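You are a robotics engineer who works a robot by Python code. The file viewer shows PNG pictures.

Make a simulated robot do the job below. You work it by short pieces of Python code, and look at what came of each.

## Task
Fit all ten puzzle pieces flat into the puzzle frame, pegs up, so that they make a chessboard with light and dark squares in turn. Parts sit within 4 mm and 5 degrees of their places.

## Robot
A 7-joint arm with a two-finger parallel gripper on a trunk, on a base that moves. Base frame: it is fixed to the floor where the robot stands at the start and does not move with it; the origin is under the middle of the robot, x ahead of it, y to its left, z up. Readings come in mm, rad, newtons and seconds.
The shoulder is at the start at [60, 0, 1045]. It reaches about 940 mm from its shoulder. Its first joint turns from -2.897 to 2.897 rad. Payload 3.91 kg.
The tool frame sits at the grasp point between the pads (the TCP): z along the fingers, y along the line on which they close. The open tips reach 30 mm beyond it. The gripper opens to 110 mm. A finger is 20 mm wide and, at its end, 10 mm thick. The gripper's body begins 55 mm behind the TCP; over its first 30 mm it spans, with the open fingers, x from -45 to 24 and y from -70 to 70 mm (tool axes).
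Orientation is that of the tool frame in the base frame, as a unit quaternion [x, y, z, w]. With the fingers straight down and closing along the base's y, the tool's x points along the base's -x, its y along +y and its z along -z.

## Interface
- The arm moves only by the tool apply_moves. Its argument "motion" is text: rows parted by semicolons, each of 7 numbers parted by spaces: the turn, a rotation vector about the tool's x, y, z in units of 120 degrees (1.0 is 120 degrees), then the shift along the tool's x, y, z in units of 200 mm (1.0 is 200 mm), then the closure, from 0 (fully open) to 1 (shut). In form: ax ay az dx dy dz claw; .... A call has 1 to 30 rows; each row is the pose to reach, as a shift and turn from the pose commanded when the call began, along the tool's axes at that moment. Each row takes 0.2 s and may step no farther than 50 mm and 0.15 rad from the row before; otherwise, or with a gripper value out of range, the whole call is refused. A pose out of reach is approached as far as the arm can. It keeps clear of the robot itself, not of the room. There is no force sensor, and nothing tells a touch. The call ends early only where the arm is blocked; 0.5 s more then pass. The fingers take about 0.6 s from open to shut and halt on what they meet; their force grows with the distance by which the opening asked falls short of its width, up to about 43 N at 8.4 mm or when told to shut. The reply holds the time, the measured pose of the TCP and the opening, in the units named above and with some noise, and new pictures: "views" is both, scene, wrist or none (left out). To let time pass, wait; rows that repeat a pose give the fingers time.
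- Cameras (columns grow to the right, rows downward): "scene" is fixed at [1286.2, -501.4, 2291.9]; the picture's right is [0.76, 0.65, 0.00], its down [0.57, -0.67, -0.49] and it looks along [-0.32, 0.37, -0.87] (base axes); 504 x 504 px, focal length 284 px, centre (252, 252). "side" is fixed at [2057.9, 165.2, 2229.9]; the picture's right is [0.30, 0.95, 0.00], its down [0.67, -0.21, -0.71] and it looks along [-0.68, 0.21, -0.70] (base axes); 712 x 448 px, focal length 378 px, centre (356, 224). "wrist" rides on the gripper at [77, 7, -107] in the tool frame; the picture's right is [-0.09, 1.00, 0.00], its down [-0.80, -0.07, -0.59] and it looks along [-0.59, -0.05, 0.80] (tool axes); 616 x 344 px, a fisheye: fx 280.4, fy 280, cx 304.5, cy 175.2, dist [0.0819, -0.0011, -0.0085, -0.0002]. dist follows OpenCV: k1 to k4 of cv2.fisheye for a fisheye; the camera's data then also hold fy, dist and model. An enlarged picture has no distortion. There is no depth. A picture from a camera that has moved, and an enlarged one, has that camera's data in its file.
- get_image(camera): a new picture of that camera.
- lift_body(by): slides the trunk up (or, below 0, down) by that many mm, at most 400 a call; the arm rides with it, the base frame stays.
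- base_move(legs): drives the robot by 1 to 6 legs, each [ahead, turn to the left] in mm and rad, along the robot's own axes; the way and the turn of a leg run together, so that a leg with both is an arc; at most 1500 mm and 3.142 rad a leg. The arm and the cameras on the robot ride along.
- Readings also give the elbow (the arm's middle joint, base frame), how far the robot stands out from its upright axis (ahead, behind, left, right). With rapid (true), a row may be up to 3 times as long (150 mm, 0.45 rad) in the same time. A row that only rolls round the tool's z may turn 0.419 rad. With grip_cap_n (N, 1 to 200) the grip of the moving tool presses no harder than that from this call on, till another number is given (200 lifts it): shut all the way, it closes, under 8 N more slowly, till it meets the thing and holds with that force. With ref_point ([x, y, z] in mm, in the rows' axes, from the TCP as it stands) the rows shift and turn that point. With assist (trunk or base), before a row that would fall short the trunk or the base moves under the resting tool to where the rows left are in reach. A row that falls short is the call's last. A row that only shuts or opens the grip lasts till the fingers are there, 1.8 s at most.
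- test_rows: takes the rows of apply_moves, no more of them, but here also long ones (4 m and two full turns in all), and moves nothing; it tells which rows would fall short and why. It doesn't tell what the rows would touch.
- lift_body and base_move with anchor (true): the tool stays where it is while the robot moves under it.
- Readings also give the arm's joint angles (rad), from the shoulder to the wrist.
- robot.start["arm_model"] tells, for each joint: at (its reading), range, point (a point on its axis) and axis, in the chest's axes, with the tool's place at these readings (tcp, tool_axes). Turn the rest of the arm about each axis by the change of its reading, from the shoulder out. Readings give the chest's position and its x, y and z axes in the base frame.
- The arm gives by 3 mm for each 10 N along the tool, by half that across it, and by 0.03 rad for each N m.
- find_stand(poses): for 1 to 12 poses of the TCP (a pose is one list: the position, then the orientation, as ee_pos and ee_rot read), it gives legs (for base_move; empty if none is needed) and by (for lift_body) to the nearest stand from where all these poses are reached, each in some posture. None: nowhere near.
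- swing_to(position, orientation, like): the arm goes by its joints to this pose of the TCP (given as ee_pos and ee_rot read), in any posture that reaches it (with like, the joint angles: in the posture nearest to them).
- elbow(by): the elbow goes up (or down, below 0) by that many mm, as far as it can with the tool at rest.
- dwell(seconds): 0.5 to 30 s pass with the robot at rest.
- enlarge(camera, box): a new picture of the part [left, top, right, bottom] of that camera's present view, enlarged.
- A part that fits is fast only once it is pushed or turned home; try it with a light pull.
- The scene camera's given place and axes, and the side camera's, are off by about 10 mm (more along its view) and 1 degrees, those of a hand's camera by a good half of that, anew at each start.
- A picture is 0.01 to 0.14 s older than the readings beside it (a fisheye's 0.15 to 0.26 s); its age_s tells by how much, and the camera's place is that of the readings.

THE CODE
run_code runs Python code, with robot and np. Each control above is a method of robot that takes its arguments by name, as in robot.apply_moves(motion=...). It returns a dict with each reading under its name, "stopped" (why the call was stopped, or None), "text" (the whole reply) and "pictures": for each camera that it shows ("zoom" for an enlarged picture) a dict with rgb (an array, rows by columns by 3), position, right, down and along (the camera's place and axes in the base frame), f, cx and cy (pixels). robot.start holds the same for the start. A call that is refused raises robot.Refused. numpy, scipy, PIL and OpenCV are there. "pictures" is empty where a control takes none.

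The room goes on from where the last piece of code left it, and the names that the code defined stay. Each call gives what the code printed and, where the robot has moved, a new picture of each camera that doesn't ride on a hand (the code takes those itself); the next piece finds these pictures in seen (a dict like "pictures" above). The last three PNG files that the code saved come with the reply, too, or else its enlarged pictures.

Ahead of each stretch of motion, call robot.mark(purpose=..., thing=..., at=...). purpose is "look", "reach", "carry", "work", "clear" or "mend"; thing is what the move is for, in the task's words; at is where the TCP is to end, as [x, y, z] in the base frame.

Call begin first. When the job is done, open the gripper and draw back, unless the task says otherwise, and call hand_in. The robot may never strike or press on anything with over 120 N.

Request:
begin()

```text
The code runs in /workdir/runs/start0.
clock: 0.0
ee_pos: [132.5, -301.1, 1166.8]
ee_rot: [0.0, 1.0, 0.001, 0.0]
grip_width: 110.2
joint angles: [0.426, -0.291, -0.723, 2.032, -0.197, 1.335, -1.08]
elbow: [-26.6, 10.9, 1416.1]
trunk travel left (down, up): [-490.0, 120.0]
robot x, y, heading: [-1.3, -0.1, 0.001]
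stands out: [250.0, 250.0, 258.0, 370.0]
chest position: [0.4, 1.4, 1045.1]
chest axes: [[1.0, 0.0, 0.0], [0.0, 1.0, 0.0], [0.0, 0.0, 1.0]]
at 0 s; pictures: scene, side
```

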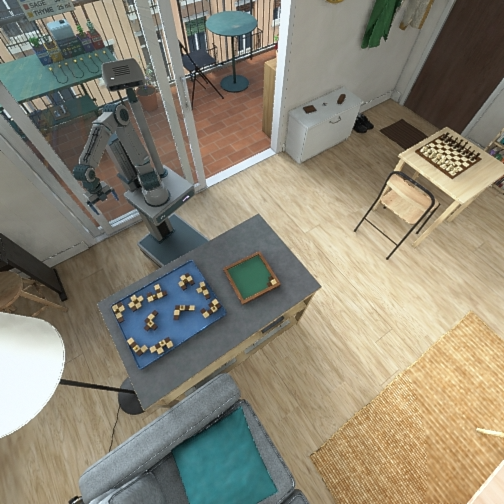

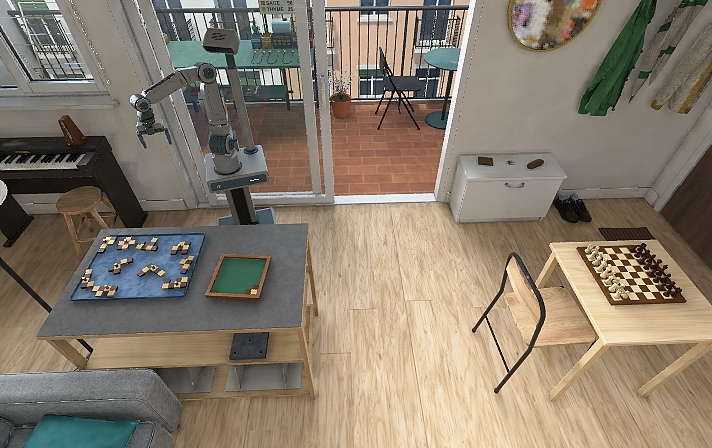

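```python
import pprint
print({k:v for k,v in robot.start.items() if k not in('pictures',)})
for k,v in robot.start['pictures'].items(): print(k,{a:b for a,b in v.items() if a!='rgb'})
from PIL import Image
z1=robot.enlarge(camera='scene',box=[105,250,235,380])
print(z1['text']);print({a:b for a,b in z1['pictures']['zoom'].items() if a!='rgb'}, z1['pictures']['zoom']['rgb'].shape)
z2=robot.enlarge(camera='scene',box=[212,237,292,317])
z3=robot.enlarge(camera='side',box=[65,220,215,315])
```

```text
{'stopped': None, 'text': 'clock: 0.0\nee_pos: [132.5, -301.1, 1166.8]\nee_rot: [0.0, 1.0, 0.001, 0.0]\ngrip_width: 110.2\njoint angles: [0.426, -0.291, -0.723, 2.032, -0.197, 1.335, -1.08]\nelbow: [-26.6, 10.9, 1416.1]\ntrunk travel left (down, up): [-490.0, 120.0]\nrobot x, y, heading: [-1.3, -0.1, 0.001]\nstands out: [250.0, 250.0, 258.0, 370.0]\nchest position: [0.4, 1.4, 1045.1]\nchest axes: [[1.0, 0.0, 0.0], [0.0, 1.0, 0.0], [0.0, 0.0, 1.0]]', 'clock': 0.0, 'ee_pos': [132.5, -301.1, 1166.8], 'ee_rot': [0.0, 1.0, 0.001, 0.0], 'grip_width': 110.2, 'joint angles': [0.426, -0.291, -0.723, 2.032, -0.197, 1.335, -1.08], 'elbow': [-26.6, 10.9, 1416.1], 'trunk travel left (down, up)': [-490.0, 120.0], 'robot x, y, heading': [-1.3, -0.1, 0.001], 'stands out': [250.0, 250.0, 258.0, 370.0], 'chest position': [0.4, 1.4, 1045.1], 'chest axes': [[1.0, 0.0, 0.0], [0.0, 1.0, 0.0], [0.0, 0.0, 1.0]], 'arm_model': {'at': [0.42499, -0.29217, -0.72292, 2.03191, -0.19722, 1.33605, -1.08018], 'range': [[-2.86234, 2.86234], [-1.46608, 2.05949], [-2.56563, 2.56563], [0.03491, 2.56563], [-2.86234, 2.86234], [-2.00713, 2.00713], [-3.00197, 3.00197]], 'point': [[60.0, 0.0, -159.9], [60.0, 0.0, 0.1], [30.1, 13.5, 109.2], [-25.2, 11.1, 372.1], [23.6, -96.0, 382.1], [132.7, -300.2, 326.7], [132.7, -300.2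, 256.7]], 'axis': [[0.0, 0.0, -1.0], [0.4123, 0.911, 0.0], [-0.2623, 0.1187, 0.9576], [0.8864, 0.4219, 0.1905], [0.4583, -0.8578, -0.2327], [0.882, 0.4712, 0.0], [0.0, 0.0, -1.0]], 'slides': [False, False, False, False, False, False, False], 'tcp': [132.7, -300.2, 121.7], 'tool_axes': [[-1.0, -0.0001, 0.0], [-0.0001, 1.0, 0.0], [0.0, 0.0, -1.0]]}}
scene {'position': array([1286.2, -501.4, 2291.9]), 'right': array([0.762 , 0.6476, 0.    ]), 'down': array([ 0.5652, -0.665 , -0.4883]), 'along': array([-0.3162,  0.372 , -0.8727]), 'f': 283.9, 'cx': 252.0, 'cy': 252.0, 'age_s': 0.051}
wrist {'position': array([  54.2, -293.3, 1273.7]), 'right': array([8.760e-02, 9.961e-01, 2.000e-04]), 'down': array([ 0.8003, -0.0705,  0.5954]), 'along': array([ 0.5932, -0.052 , -0.8034]), 'f': 280.4, 'cx': 304.5, 'cy': 175.2, 'fy': 280.0, 'dist': array([ 0.0819, -0.0011, -0.0085, -0.0002]), 'model': 'fisheye', 'age_s': 0.235}
side {'position': array([2057.9,  165.2, 2229.9]), 'right': array([0.3   , 0.9539, 0.    ]), 'down': array([ 0.6677, -0.21  , -0.7142]), 'along': array([-0.6813,  0.2143, -0.7   ]), 'f': 378.1, 'cx': 356.0, 'cy': 224.0, 'age_s': 0.031}
3.88 times; it has an f, cx and cy of its own
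{'position': array([1286.2, -501.4, 2291.9]), 'right': array([0.762 , 0.6476, 0.    ]), 'down': array([ 0.5652, -0.665 , -0.4883]), 'along': array([-0.3162,  0.372 , -0.8727]), 'f': 1100.7, 'cx': 569.9, 'cy': 7.8, 'age_s': 0.051} (504, 504, 3)
at 0 s; pictures: 002_zoom.png, 003_zoom.png, 004_zoom.png
```

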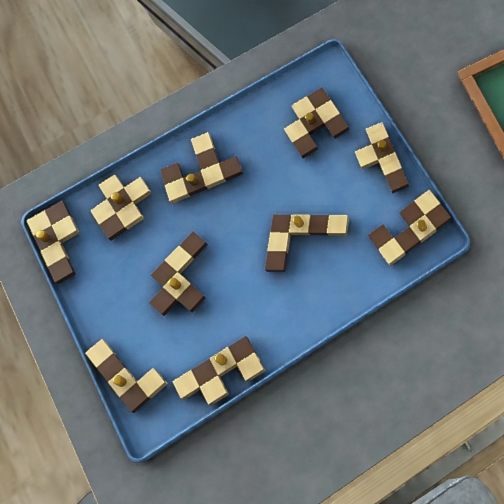

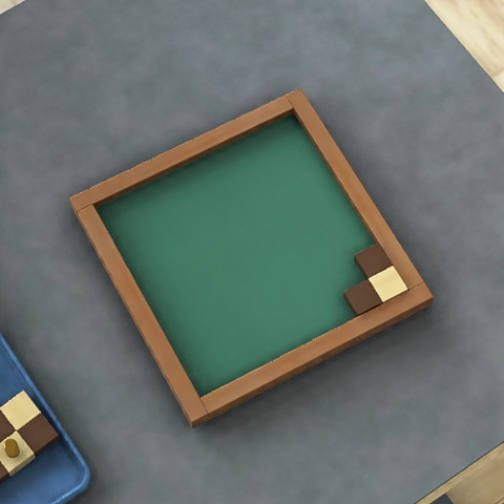

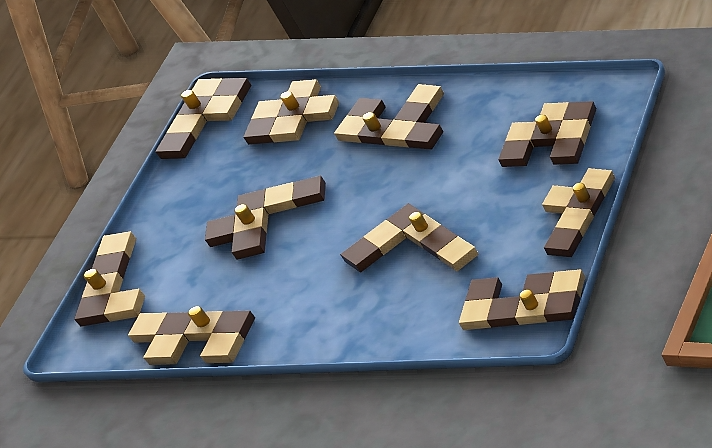

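```python
import cv2, os
print(os.getcwd())
def zoom(cam,box):
    r=robot.enlarge(camera=cam,box=box); return r['pictures']['zoom']
def save(name,arr): Image.fromarray(np.ascontiguousarray(arr)).save(name)
S={}
S['a']=zoom('scene',[106,272,190,356]); S['b']=zoom('scene',[150,256,234,340]); S['c']=zoom('scene',[114,294,198,378]); S['f']=zoom('scene',[210,235,294,319])
D={}
D['a']=zoom('side',[65,228,184,303]);D['b']=zoom('side',[100,228,219,303]);D['f']=zoom('side',[180,238,299,313])
for k,v in list(S.items())+list(D.items()): print(k,v['rgb'].shape,v['f'],v['cx'],v['cy'])
up=lambda a,s=2: cv2.resize(a,None,fx=s,fy=s,interpolation=cv2.INTER_CUBIC)
save('s_a.png',up(S['a']['rgb']));save('s_b.png',up(S['b']['rgb']));save('d_f.png',up(D['f']['rgb']))
```

```text
/workdir/runs/start0
a (504, 504, 3) 1703.4 876.0 -120.0
b (504, 504, 3) 1703.4 612.0 -24.0
c (504, 504, 3) 1703.4 828.0 -252.0
f (504, 504, 3) 1703.4 252.0 102.0
a (448, 712, 3) 2258.5 1738.8 -23.9
b (448, 712, 3) 2258.5 1529.8 -23.9
f (448, 712, 3) 2258.5 1051.9 -83.6
at 0 s; pictures: s_a.png, s_b.png, d_f.png
```

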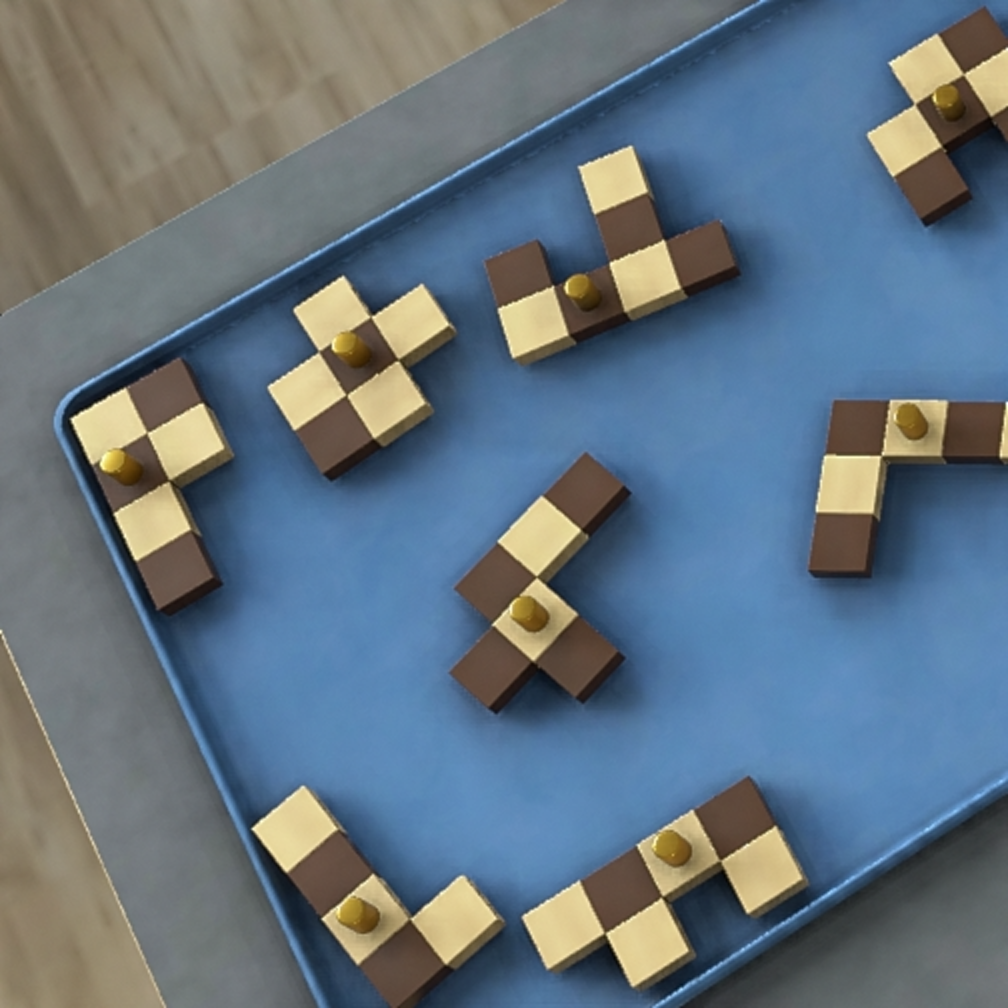

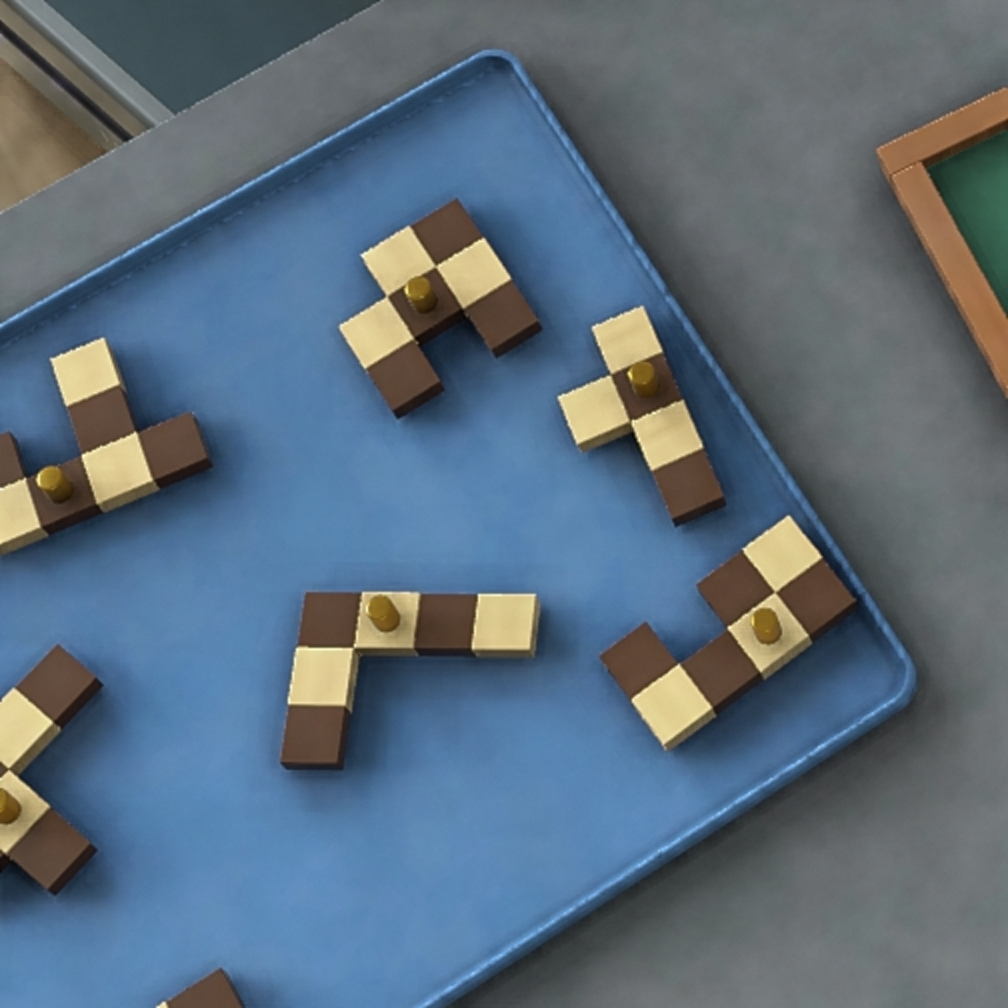

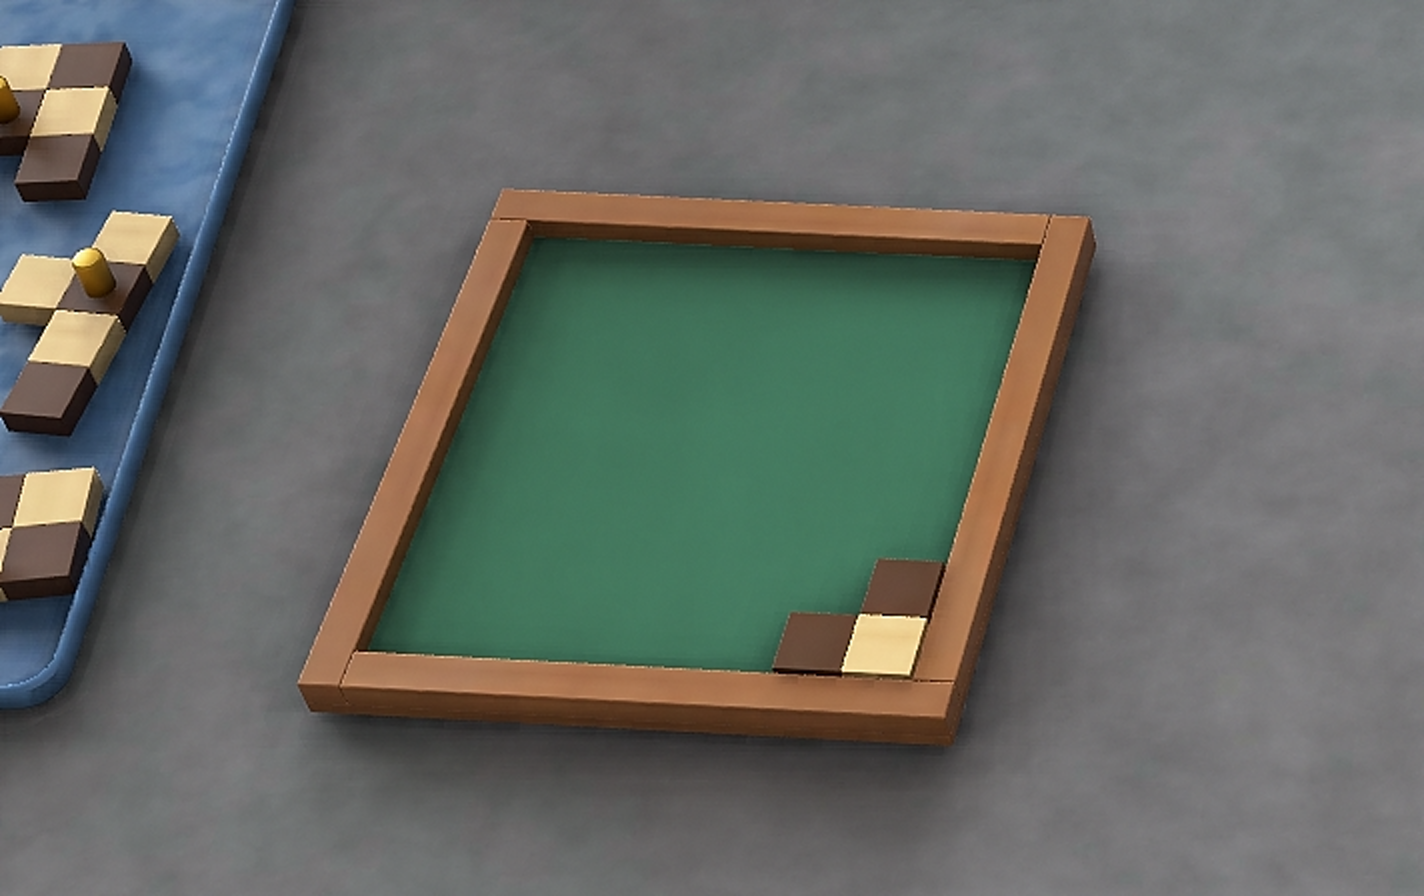

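```python
save('s_f.png',up(S['f']['rgb']));save('d_a.png',up(D['a']['rgb']));save('d_b.png',up(D['b']['rgb']))
```

```text
at 0 s; pictures: s_f.png, d_a.png, d_b.png
```

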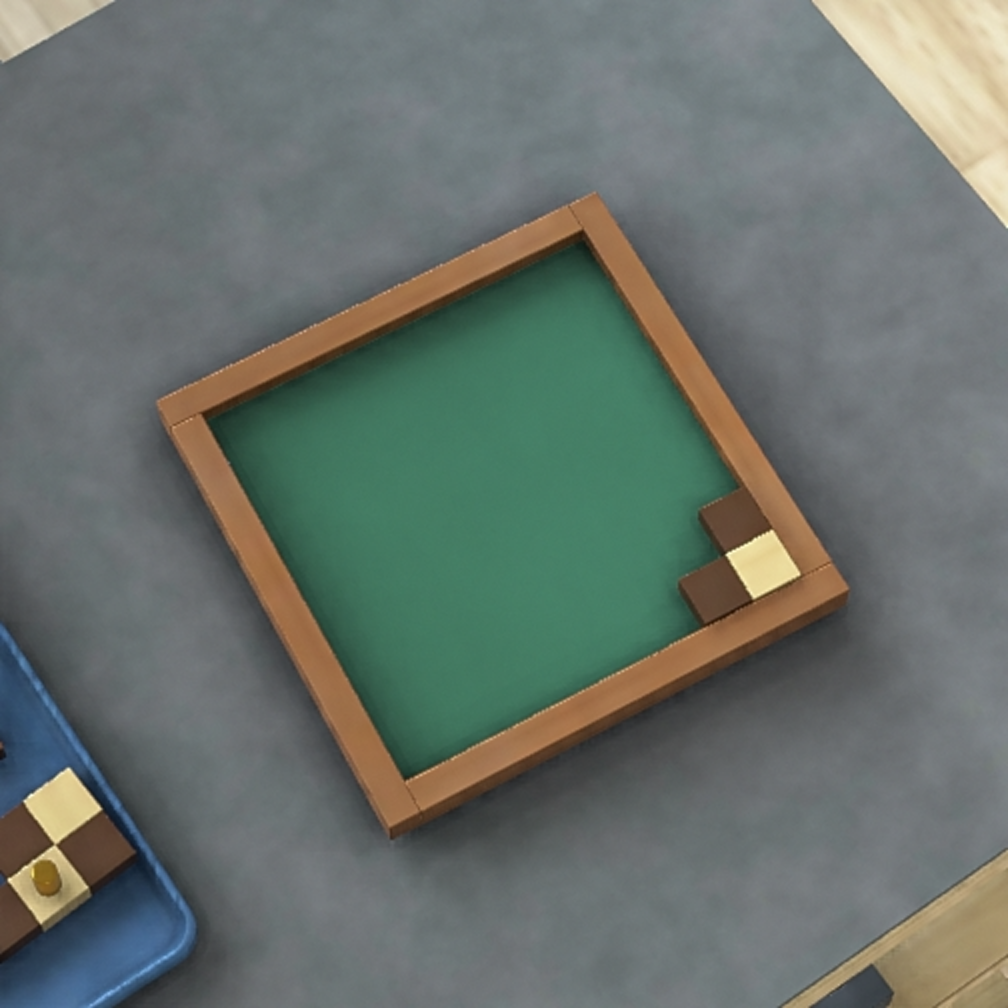

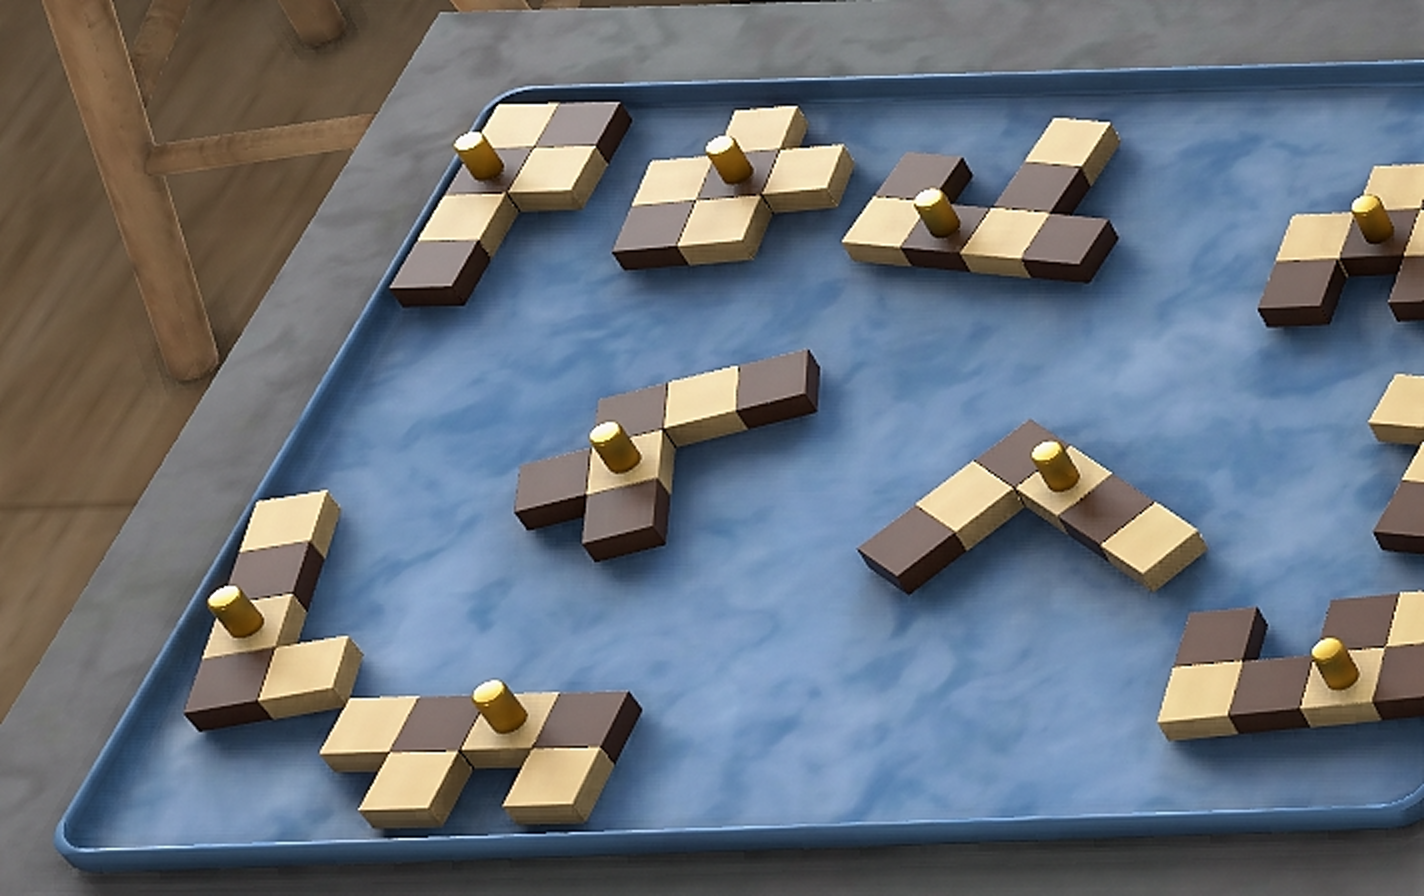

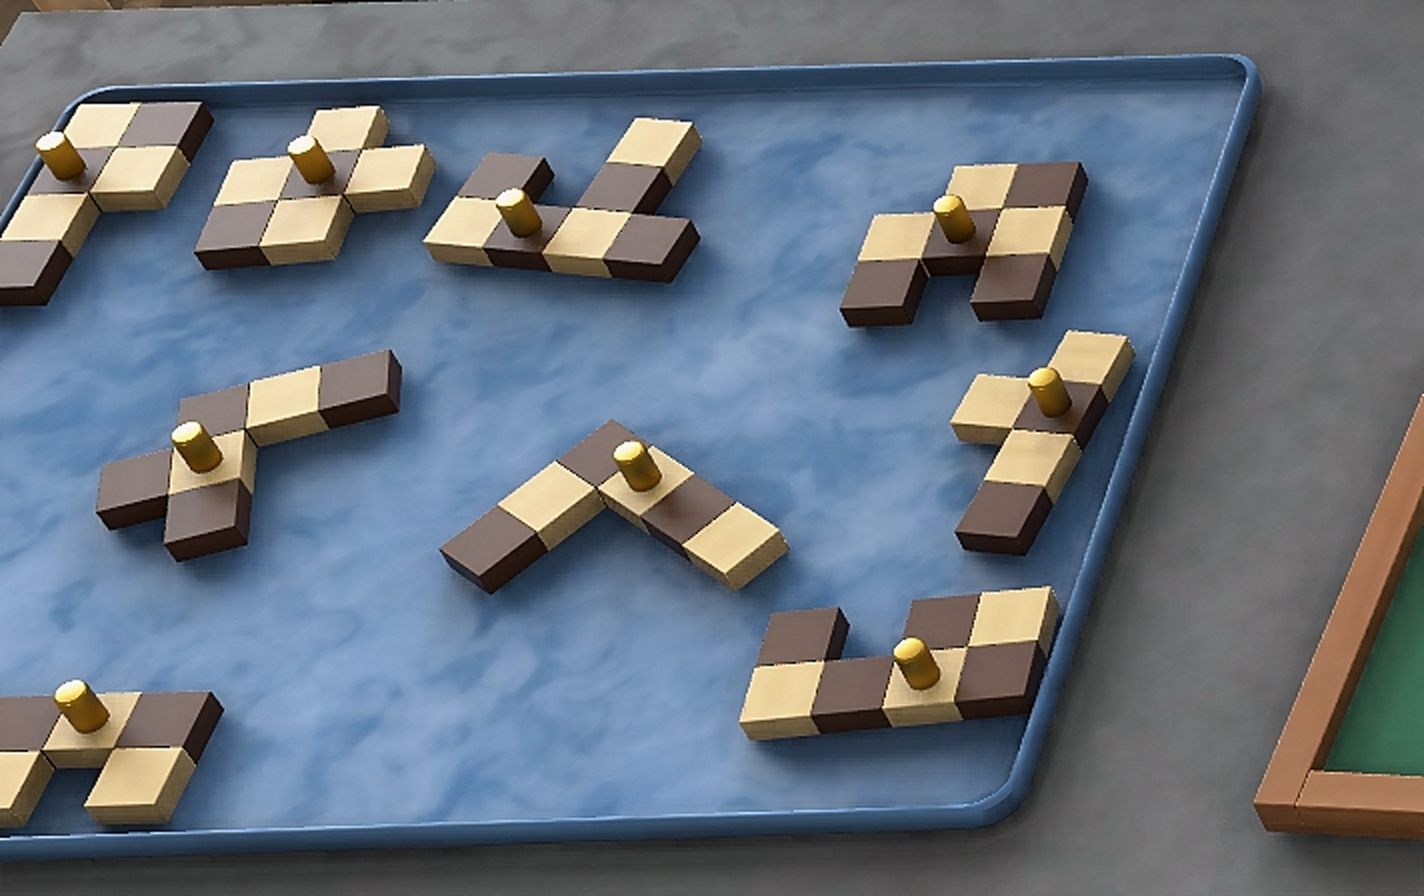

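```python
def ray(c,u,v):
    if c.get('model')=='fisheye':
        K=np.array([[c['f'],0,c['cx']],[0,c['fy'],c['cy']],[0,0,1.]])
        x,y=cv2.fisheye.undistortPoints(np.array([[[u,v]]],float),K,np.array(c['dist'],float))[0,0]
    else: x,y=(u-c['cx'])/c['f'],(v-c['cy'])/c['f']
    d=x*np.array(c['right'])+y*np.array(c['down'])+np.array(c['along']); return np.array(c['position']),d/np.linalg.norm(d)
def proj(c,P):
    P=np.asarray(P,float); Q=P-np.array(c['position'])
    x,y,z=Q@np.array(c['right']),Q@np.array(c['down']),Q@np.array(c['along'])
    if c.get('model')=='fisheye':
        r=np.hypot(x,y)+1e-9; th=np.arctan2(r,z); k=c['dist']
        td=th*(1+k[0]*th**2+k[1]*th**4+k[2]*th**6+k[3]*th**8)
        return np.stack([c['f']*td*x/r+c['cx'],c['fy']*td*y/r+c['cy']],-1)
    return np.stack([c['f']*x/z+c['cx'],c['f']*y/z+c['cy']],-1)
def tri(rs):
    A=np.zeros((3,3));b=np.zeros(3)
    for o,d in rs:
        M=np.eye(3)-np.outer(d,d);A+=M;b+=M@o
    p=np.linalg.solve(A,b); return p,[np.linalg.norm(np.cross(p-o,d)) for o,d in rs]
pairs={'fr_out_nearR':('f',(157,402),'f',(503,188)),'fr_out_nearL':('f',(597,192),'f',(1090,216)),'fr_farL':('f',(848,589),'f',(945,717)),'fr_farR':('f',(391,831),'f',(298,683)),
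'lightcorner':('f',(724,555),'f',(856,615)),
'p1 x':('a',(149,432),'a',(532,147)),'p2 x':('a',(348,394),'a',(696,201)),'p6':('a',(537,577),'a',(665,429)),'pL':('b',(355,647),'b',(597,487)),'pU':('b',(777,593),'b',(965,646)),'pA':('b',(436,264),'b',(1003,208)),'pF':('a',(605,932),'a',(390,752))}
for k,(a,pa,b,pb) in pairs.items():
    p,e=tri([ray(S[a],pa[0]/2,pa[1]/2),ray(D[b],pb[0]/2,pb[1]/2)]);print(k,p.round(1),np.round(e,1))
```

```text
fr_out_nearR [719.4 -83.7 861.6] [8.2 8.2]
fr_out_nearL [801.4 138.1 856.8] [7.2 7.2]
fr_farL [1019.7   53.6  851. ] [8.8 8.8]
fr_farR [ 938.7 -168.7  857.5] [9.2 9.2]
lightcorner [967.5  28.3 855.5] [9. 9.]
p1 x [ 470.1 -603.1  871.8] [11.7 11.7]
p2 x [ 519.6 -537.   868.4] [11.4 11.4]
p6 [ 642.  -536.2  863.7] [11.4 11.4]
pL [ 713.1 -404.8  862.3] [10.8 10.8]
pU [ 833.6 -269.   859.5] [10.4 10.4]
pA [ 607.2 -257.5  862.4] [9.8 9.8]
pF [ 775.2 -613.4  861.1] [12.7 12.7]
at 0 s; pictures: none, as the robot has not moved
```

```python
def ortho(c,x0,x1,y0,y1,z,res=1.0,T=None):
    # picture: up = +x, left = +y
    xs=np.arange(x1,x0,-res); ys=np.arange(y1,y0,-res)
    X,Y=np.meshgrid(xs,ys,indexing='ij'); P=np.stack([X,Y,np.full_like(X,z,dtype=float)],-1)
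    if T is not None: P=T(P)
    uv=proj(c,P).astype(np.float32)-0.5*(c.get('model')!='fisheye')
    return cv2.remap(c['rgb'],uv[...,0].astype(np.float32),uv[...,1].astype(np.float32),cv2.INTER_CUBIC,borderValue=0)
big=zoom('scene',[80,170,330,420])
o=ortho(big,-300,1300,-1000,500,845,1.6)
for x in range(-200,1300,200):
    cv2.line(o,(0,int((1300-x)/1.6)),(o.shape[1],int((1300-x)/1.6)),(255,0,0),1);cv2.putText(o,str(x),(2,int((1300-x)/1.6)),0,.5,(255,255,0))
for y in range(-800,500,200):
    cv2.line(o,(int((500-y)/1.6),0),(int((500-y)/1.6),o.shape[0]),(255,0,0),1);cv2.putText(o,str(y),(int((500-y)/1.6),15),0,.5,(255,255,0))
save('o.png',o)
m=None
for k in 'abcf':
    o=ortho(S[k],400,1060,-760,180,860,0.6)
    m=o if m is None else np.where((m.sum(-1,keepdims=True)>30),m,o)
save('m.png',m)
save('w.png',up(robot.start['pictures']['wrist']['rgb']))
```

```text
at 0 s; pictures: o.png, m.png, w.png
```

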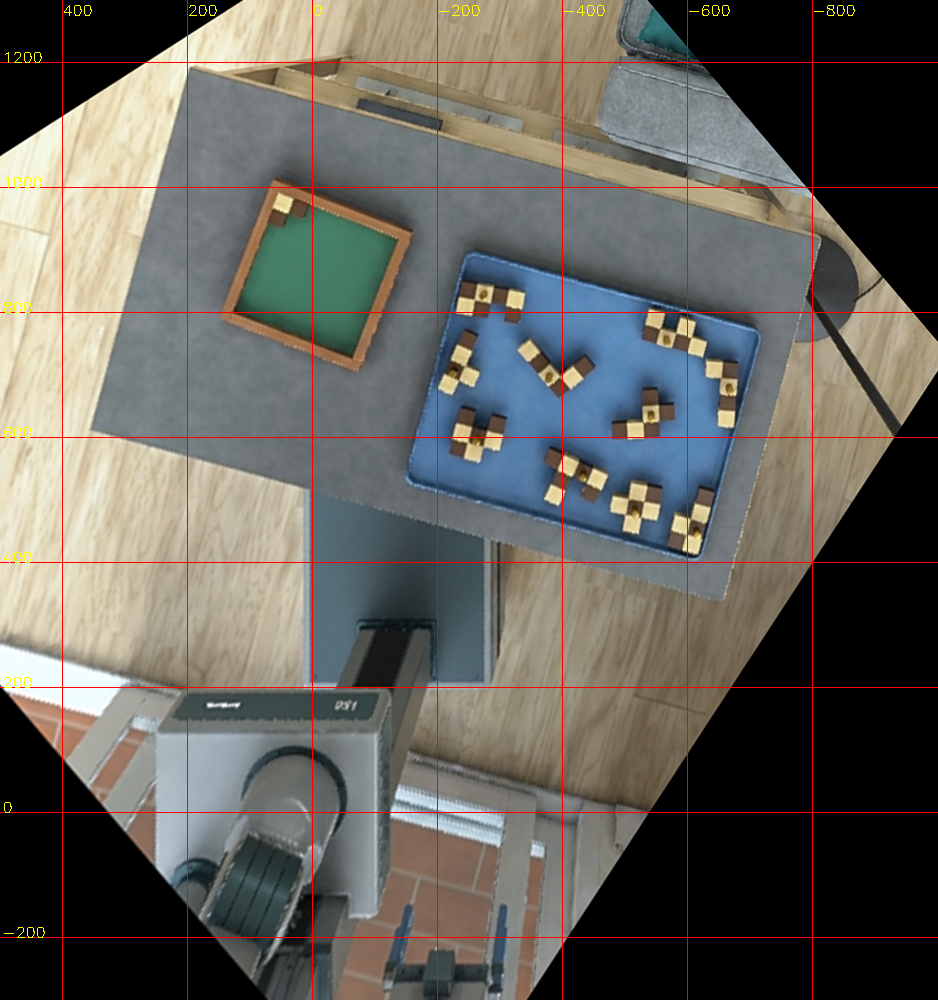

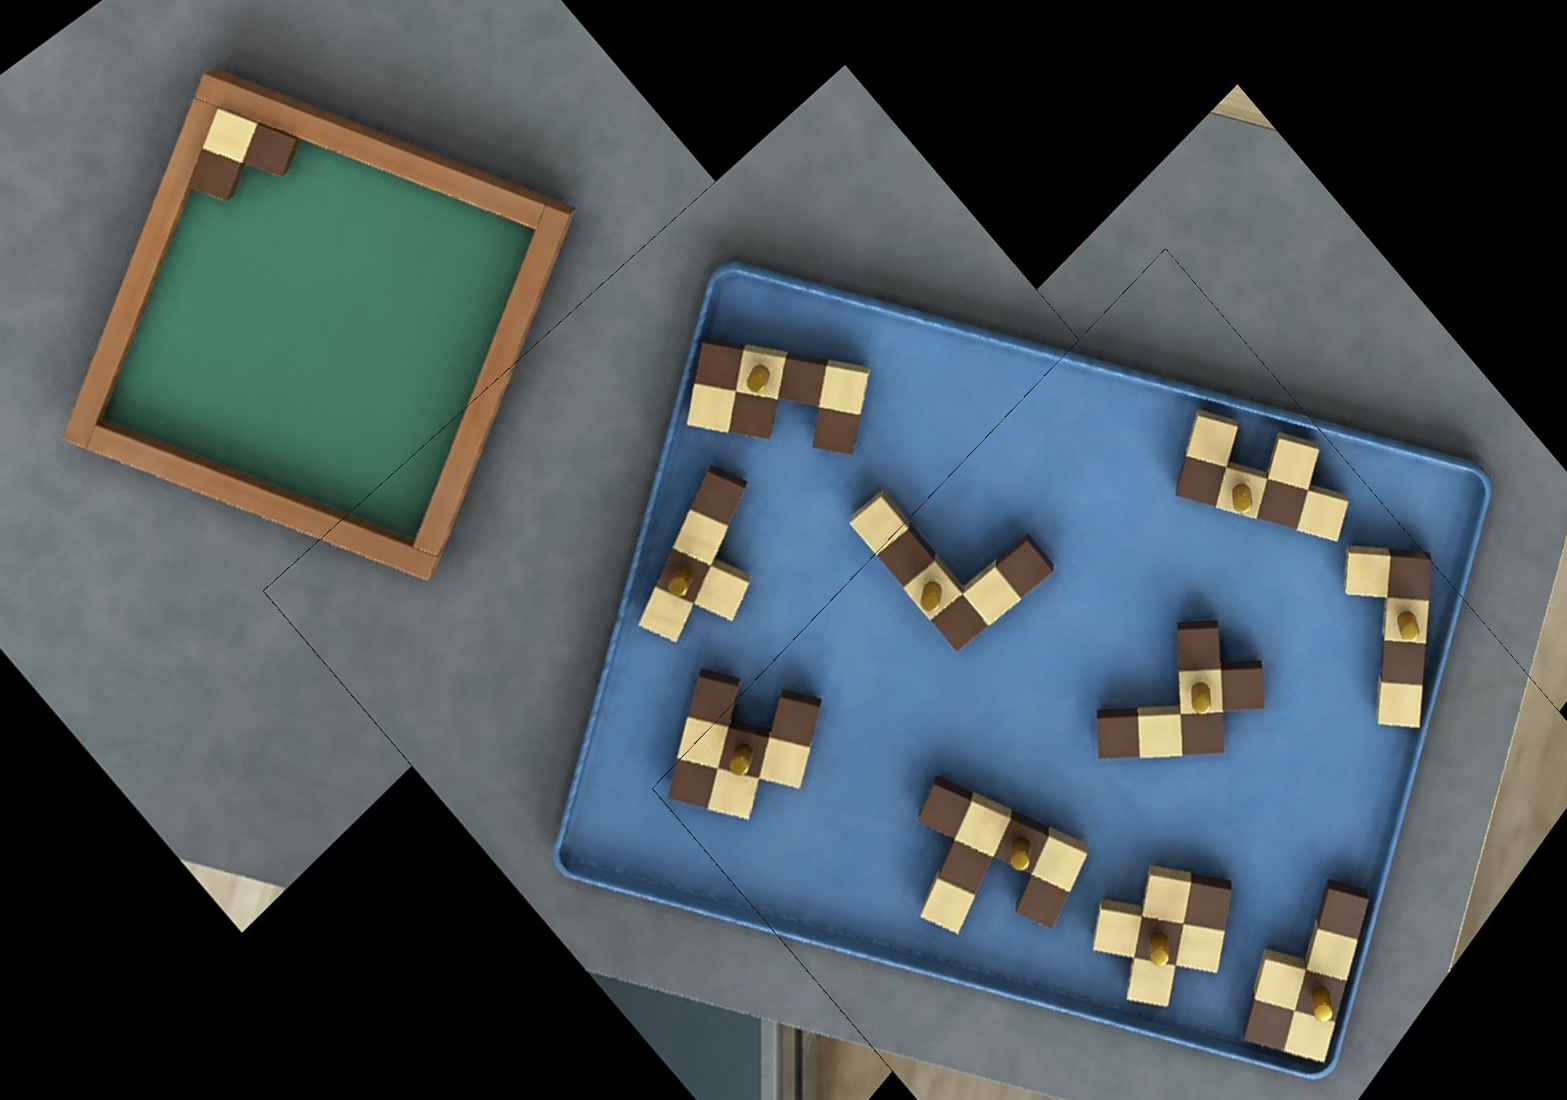

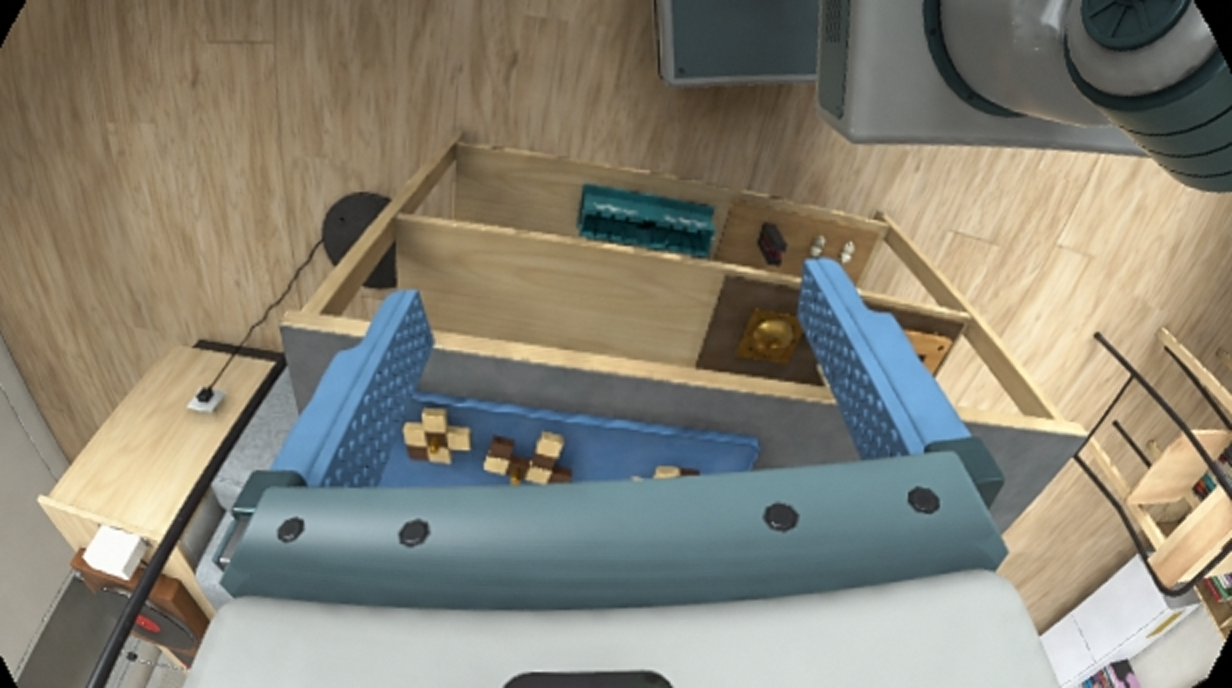

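```python
shapes={'U':["DlDL","LD.D"],'Y':["D.","L.","dL","L."],'A':["D.D","LdL","DL."],'V':["L..","D..","l..","DLD"],'E':["L.L.","DlDL"],
'L':["LD",".l",".D",".L"],'Z':["..D.","..lD","DLD."],'F':["DLdL",".D.D",".L.."],'X':[".LD","LdL",".L."],'P':[".D",".L","Ld","DL"]}
# cell coords (a,b): a = up in the picture (like +x), b = left (like +y); origin at the peg
cells={}
for k,s in shapes.items():
    pg=[(r,c) for r,row in enumerate(s) for c,ch in enumerate(row) if ch in 'ld'][0]
    cells[k]=[(pg[0]-r,pg[1]-c,ch.upper()=='L') for r,row in enumerate(s) for c,ch in enumerate(row) if ch!='.']
def rotc(cs,q):
    for _ in range(q%4): cs=[(-b,a,l) for a,b,l in cs]
    return cs
# board: (i,j) 0..7, i along frame +x, j along frame +y ; fixed at (7,7) light,(7,6),(6,7)
fixed={(7,7),(7,6),(6,7)}
pl={}
for k in cells:
    pl[k]=[]
    for q in range(4):
        cs=rotc(cells[k],q)
        for i in range(8):
            for j in range(8):
                cc=[(i+a,j+b,l) for a,b,l in cs]
                if all(0<=a<8 and 0<=b<8 and (a,b) not in fixed and ((a+b)%2==0)==l for a,b,l in cc):
                    pl[k].append((sum(1<<(a*8+b) for a,b,l in cc),q,i,j))
bylow={n:[] for n in range(64)}
for k in pl:
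    for m,q,i,j in pl[k]: bylow[(m&-m).bit_length()-1].append((k,m,q,i,j))
sols=[]
def rec(m,used):
    if len(used)==10: sols.append(dict(used));return
    n=((~m)&(m+1)).bit_length()-1
    for k,mm,q,i,j in bylow[n]:
        if k not in used and not m&mm:
            used[k]=(q,i,j);rec(m|mm,used);del used[k]
rec(sum(1<<(a*8+b) for a,b in fixed),{})
print(len(sols))
for s in sols:
    g=[['#']*8 for _ in range(8)]
    for k,(q,i,j) in s.items():
        for a,b,l in rotc(cells[k],q): g[7-(i+a)][7-(j+b)]=k.lower() if (a,b)==(0,0) else k
    print(s);print('\n'.join(' '.join(r) for r in g))
```

```text
1
{'U': (3, 2, 0), 'Y': (0, 1, 2), 'A': (1, 1, 4), 'X': (2, 1, 6), 'Z': (2, 3, 3), 'F': (1, 4, 7), 'V': (2, 6, 0), 'L': (1, 5, 3), 'E': (1, 5, 5), 'P': (3, 6, 3)}
# # E P P V V V
# E E P p P P v
F F e L l L L V
f E E L Z Z Z V
F F F Z z Y U U
F X A A Z Y U u
X x X a A y Y U
X X A A A Y U U
at 0 s; pictures: none, as the robot has not moved
```

```python
sol=sols[0]
for i in range(4):
    r=robot.get_image(camera='wrist'); print({k:v for k,v in r.items() if k not in('pictures','text')}, {a:b for a,b in r['pictures']['wrist'].items() if a in('position','along','right')})
r=robot.enlarge(camera='wrist',box=[160,100,480,279]);z=r['pictures']['zoom'];print(r['text'],{a:b for a,b in z.items() if a!='rgb'},z['rgb'].shape)
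save('w.png',up(z['rgb']))
pts=[(457,-613),(685,-665),(760,-565),(835,-275),(890,70),(915,-105),(830,60),(600,-265)]
print(robot.find_stand(poses=[[x,y,895,0,1,0,0] for x,y in pts]))
```

```text
{'stopped': None, 'taken': ''} {'position': array([  54.2, -293.3, 1273.7]), 'right': array([8.760e-02, 9.961e-01, 2.000e-04]), 'along': array([ 0.5932, -0.052 , -0.8034])}
{'stopped': None, 'taken': ''} {'position': array([  54.2, -293.3, 1273.7]), 'right': array([8.760e-02, 9.961e-01, 2.000e-04]), 'along': array([ 0.5932, -0.052 , -0.8034])}
{'stopped': None, 'taken': ''} {'position': array([  54.2, -293.3, 1273.7]), 'right': array([8.760e-02, 9.961e-01, 2.000e-04]), 'along': array([ 0.5932, -0.052 , -0.8034])}
{'stopped': None, 'taken': ''} {'position': array([  54.2, -293.3, 1273.7]), 'right': array([8.760e-02, 9.961e-01, 2.000e-04]), 'along': array([ 0.5932, -0.052 , -0.8034])}
1.69 times; it has an f, cx and cy of its own {'position': array([  54.2, -293.3, 1273.7]), 'right': array([8.760e-02, 9.961e-01, 2.000e-04]), 'down': array([ 0.8003, -0.0705,  0.5954]), 'along': array([ 0.5932, -0.052 , -0.8034]), 'f': 474.0, 'cx': 272.1, 'cy': 278.4, 'age_s': 0.235} (616, 616, 3)
{'stopped': None, 'text': 'legs: None\nby: None', 'legs': None, 'by': None, 'pictures': {}}
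at 0 s; pictures: scene, side, w.png
```

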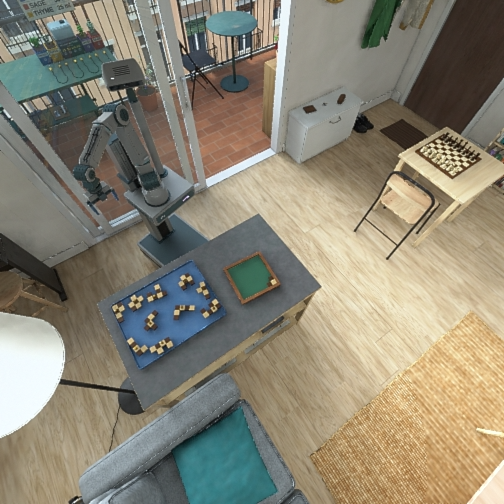

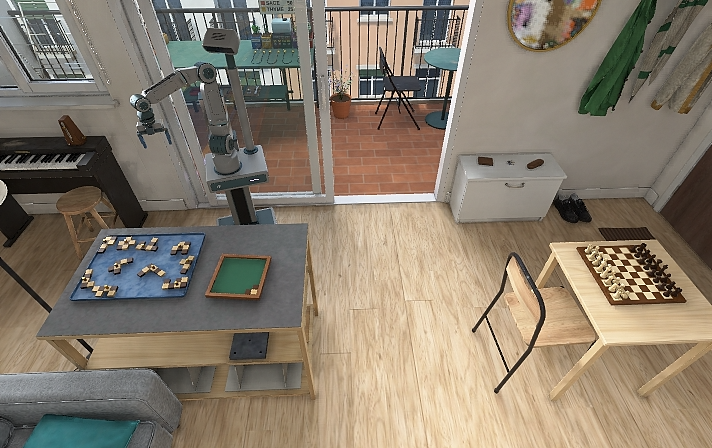

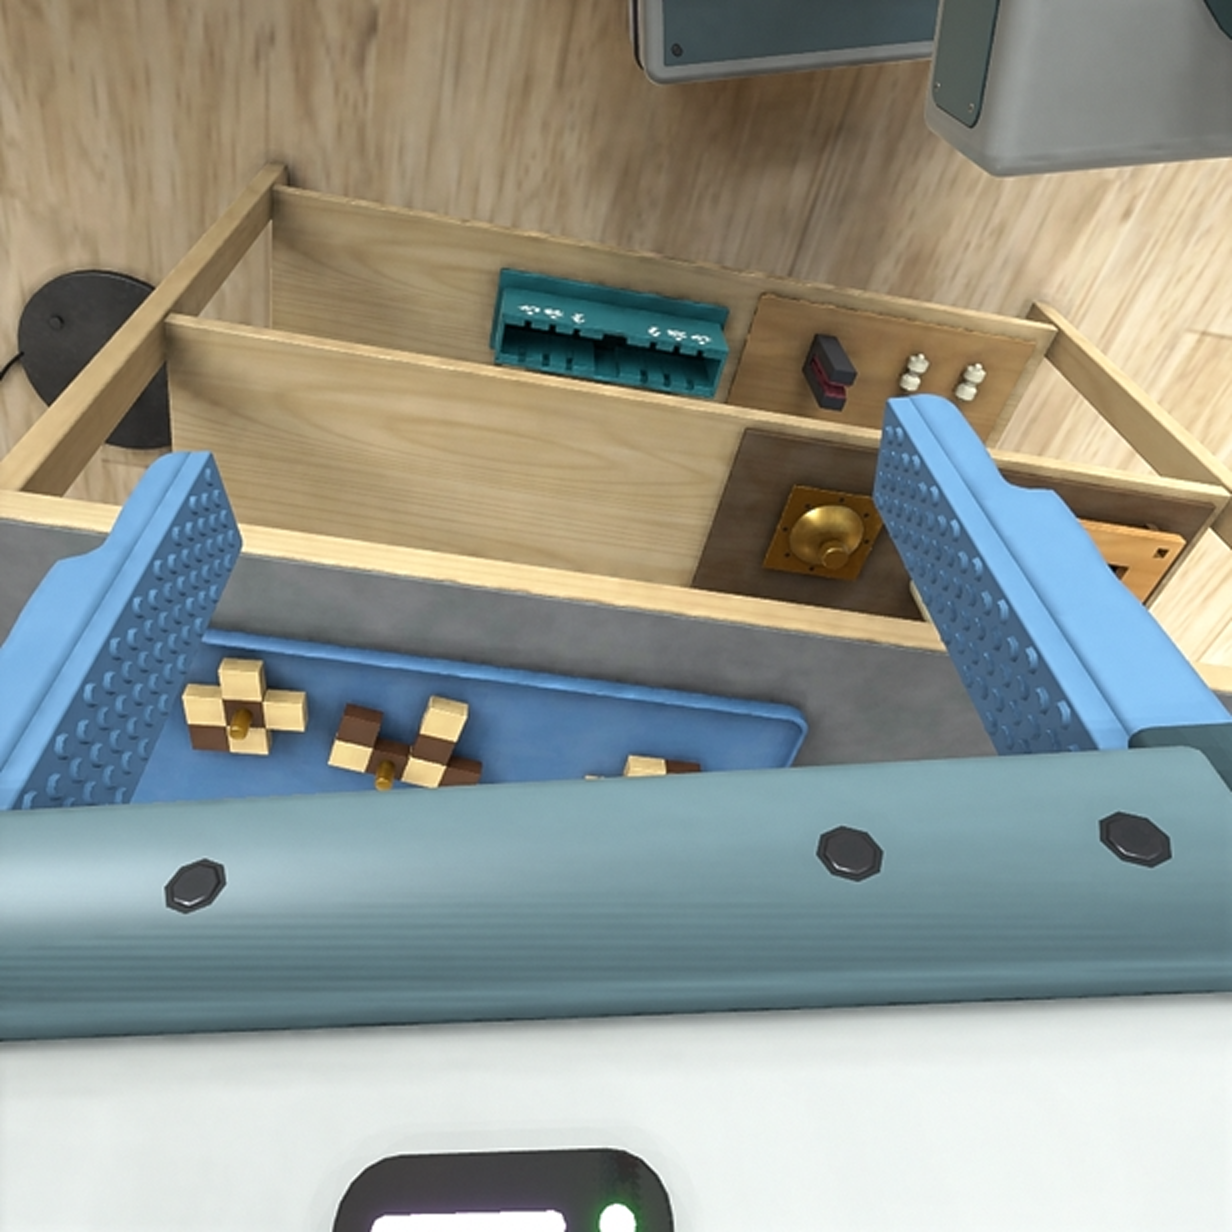

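```python
from scipy.spatial.transform import Rotation as Rot
from scipy.optimize import least_squares
AM=robot.start['arm_model']
def fk(q,allp=False):
    R=np.eye(3);t=np.zeros(3);ps=[]
    for i in range(7):
        a=np.array(AM['axis'][i]);a/=np.linalg.norm(a);p=np.array(AM['point'][i])
        ps.append(R@p+t)
        Ri=Rot.from_rotvec(a*(q[i]-AM['at'][i])).as_matrix()
        t=R@(p-Ri@p)+t;R=R@Ri
    out=R@np.array(AM['tcp'])+t, R@np.array(AM['tool_axes']).T
    return (out,ps) if allp else out
(p,R),ps=fk(np.zeros(7),True);print(p.round(1),R.round(2),np.round(ps,1))
for sub in [pts[:1],pts[4:6],pts[:4],pts[2:6],[pts[1],pts[4]],[pts[0],pts[4]]]:
    print(sub,robot.find_stand(poses=[[x,y,895,0,1,0,0] for x,y in sub])['text'])
for dx in [500,550,600,650]:
    print(dx,robot.test_rows(motion=f"0 0 0 {-dx/200} {300/200} {270/200} 0")['text'])
```

```text
[ 60.1  -0.  935. ] [[ 1.  0. -0.]
 [-0.  1. -0.]
 [ 0.  0.  1.]] [[ 6.000e+01  0.000e+00 -1.599e+02]
 [ 6.000e+01  0.000e+00  1.000e-01]
 [ 6.000e+01 -0.000e+00  1.140e+02]
 [ 9.790e+01  0.000e+00  3.800e+02]
 [ 6.010e+01 -0.000e+00  4.919e+02]
 [ 6.010e+01 -0.000e+00  7.300e+02]
 [ 6.010e+01 -0.000e+00  8.000e+02]]
[(457, -613)] legs: [[0.0, -1.107], [167.7, 0.0], [0.0, 1.107]]
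by: 0.0
[(890, 70), (915, -105)] legs: [[0.0, 0.644], [375.0, 0.0], [0.0, -0.906]]
by: 0.0
[(457, -613), (685, -665), (760, -565), (835, -275)] legs: [[0.0, -1.107], [335.4, 0.0], [0.0, 0.845]]
by: 0.0
[(760, -565), (835, -275), (890, 70), (915, -105)] legs: [[0.0, -0.321], [237.2, 0.0], [0.0, 0.059]]
by: 0.0
[(685, -665), (890, 70)] legs: None
by: None
[(457, -613), (890, 70)] legs: [[0.0, -0.321], [237.2, 0.0], [0.0, 0.059]]
by: 0.0
500 every row is in reach
550 every row is in reach
600 every row is in reach
650 every row is in reach
at 0 s; pictures: scene, side
```

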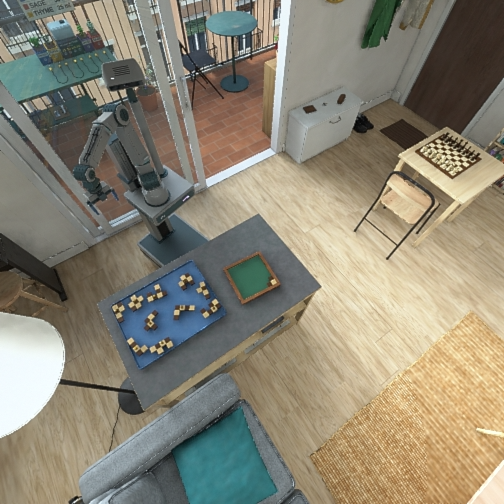

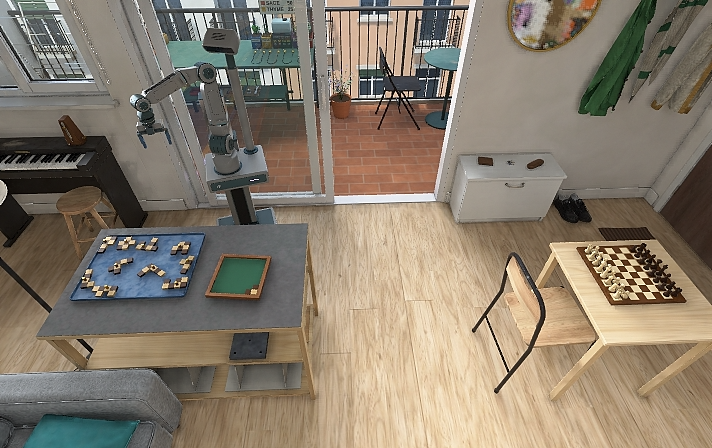

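```python
from scipy.ndimage import map_coordinates, gaussian_filter1d
def R2(t): return np.array([[np.cos(t),-np.sin(t)],[np.sin(t),np.cos(t)]])
def Rz(t): return Rot.from_rotvec([0,0,t]).as_matrix()
init={'U':(762,371,-8),'Y':(684,577,-22),'A':(743,752,-14),'V':(933,590,37),'E':(1243,492,-16),'L':(1406,620,-3),'Z':(1201,690,2),'F':(1023,843,-24),'X':(1161,941,-9),'P':(1322,995,-14)}
pose0={k:np.array([1060-r*.6,180-c*.6,np.radians(a)]) for k,(c,r,a) in init.items()}
cells['C']=[(0,0,True),(-1,0,False),(0,-1,False)]
pose0['C']=np.array([1060-135*.6,180-230*.6,np.radians(-20.5)])
def edges(k,n=5,span=.32):
    cs={(a,b):l for a,b,l in cells[k]};out=[]
    for (a,b),l in cs.items():
        for da,db in[(1,0),(-1,0),(0,1),(0,-1)]:
            inner=(a+da,b+db) in cs
            if inner and not l: continue
            for t in np.linspace(-span,span,n):
                out.append((a+da*.5-db*t,b+db*.5+da*t,da,db,inner,l))
    return np.array(out,float)   # a,b (cells), normal, inner, light
def samp(c,uv):
    if '_f' not in c: c['_f']=c['rgb'].astype(np.float32)
    o=0.5
    return np.stack([map_coordinates(c['_f'][...,i],[uv[...,1]-o,uv[...,0]-o],order=1,cval=np.nan) for i in range(3)],-1)
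def find_inner(c,P,N,w,step):
    ts=np.arange(-w,w+1e-6,step)
    uv=proj(c,P[:,None]+ts[None,:,None]*N[:,None]); I=samp(c,uv)[...,:2].mean(-1)
    g=-np.gradient(gaussian_filter1d(I,1.5,axis=1),axis=1); ok=~np.isnan(g).any(1); g=np.nan_to_num(g)
    i=g.argmax(1); ok&=(i>3)&(i<len(ts)-4); i=np.clip(i,1,len(ts)-2); r=np.arange(len(P))
    a,b,d=g[r,i-1],g[r,i],g[r,i+1]; t=ts[i]+step*0.5*(a-d)/(a-2*b+d-1e-9)
    ok&=(I[:,0]-I[:,-1]>50)
    return proj(c,P+t[:,None]*N),ok
def adj(c,d):
    R=Rot.from_rotvec(d[3:]).as_matrix(); c2=dict(c); c2['position']=np.array(c['position'])+d[:3]
    for a in('right','down','along'): c2[a]=R@np.array(c[a])
    return c2
def hit(c,uv,z):
    uv=np.atleast_2d(uv)
    d=((uv[:,:1]-c['cx'])/c['f'])*np.array(c['right'])+((uv[:,1:]-c['cy'])/c['f'])*np.array(c['down'])+np.array(c['along'])
    o=np.array(c['position']); return o+d*((z-o[2])/d[:,2])[:,None]
def pts3(k,po,z,s,E):
    xy=po[:2]+(E[:,:2]*s)@R2(po[2]).T; n=E[:,2:4]@R2(po[2]).T
    return np.c_[xy,np.full(len(E),z)],np.c_[n,np.zeros(len(E))]
# first, each piece in the scene camera alone
pose1={};obsS={}
for k in pose0:
    E=edges(k);E=E[E[:,4]==1];po=pose0[k].copy();s=25.7
    for w in(6,3,3):
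        P,N=pts3(k,po,860,s,E);ob=[]
        for c in S.values():
            uv,ok=find_inner(c,P,N,w,.25)
            if ok.sum(): ob.append((c,uv[ok],E[ok]))
        def res(x): 
            return np.concatenate([((hit(c,uv,860)-pts3(k,x[:3],860,x[3],e)[0])*pts3(k,x[:3],860,x[3],e)[1]).sum(1) for c,uv,e in ob]+[[(x[3]-25.7)*.3]])
        f=least_squares(res,np.r_[po,s],loss='soft_l1',f_scale=.3);po=f.x[:3];s=f.x[3]
    pose1[k]=po;obsS[k]=ob;print(k,po[:2].round(1),np.degrees(po[2]).round(1),round(s,2),len(f.fun),np.median(abs(f.fun)).round(2))
```

```text
U [ 835.6 -276.1] -10.6 25.36 59 0.09
Y [ 714.6 -229.6] -24.2 25.56 20 0.1
A [ 608.5 -266. ] -14.1 25.49 65 0.12
V [ 705.8 -379.3] 39.5 25.36 71 0.1
E [ 764.4 -564.6] -15.6 25.47 51 0.07
L [ 688.  -663.9] -4.4 25.51 41 0.06
Z [ 645.2 -540.2] 2.9 25.6 61 0.05
F [ 552.4 -432.6] -24.3 25.4 75 0.07
X [ 495.8 -515.2] -10.4 25.43 59 0.06
P [ 462.8 -612.4] -15.5 25.45 57 0.08
C [979.1  42.3] -21.0 25.7 11 0.05
at 0 s; pictures: none, as the robot has not moved
```

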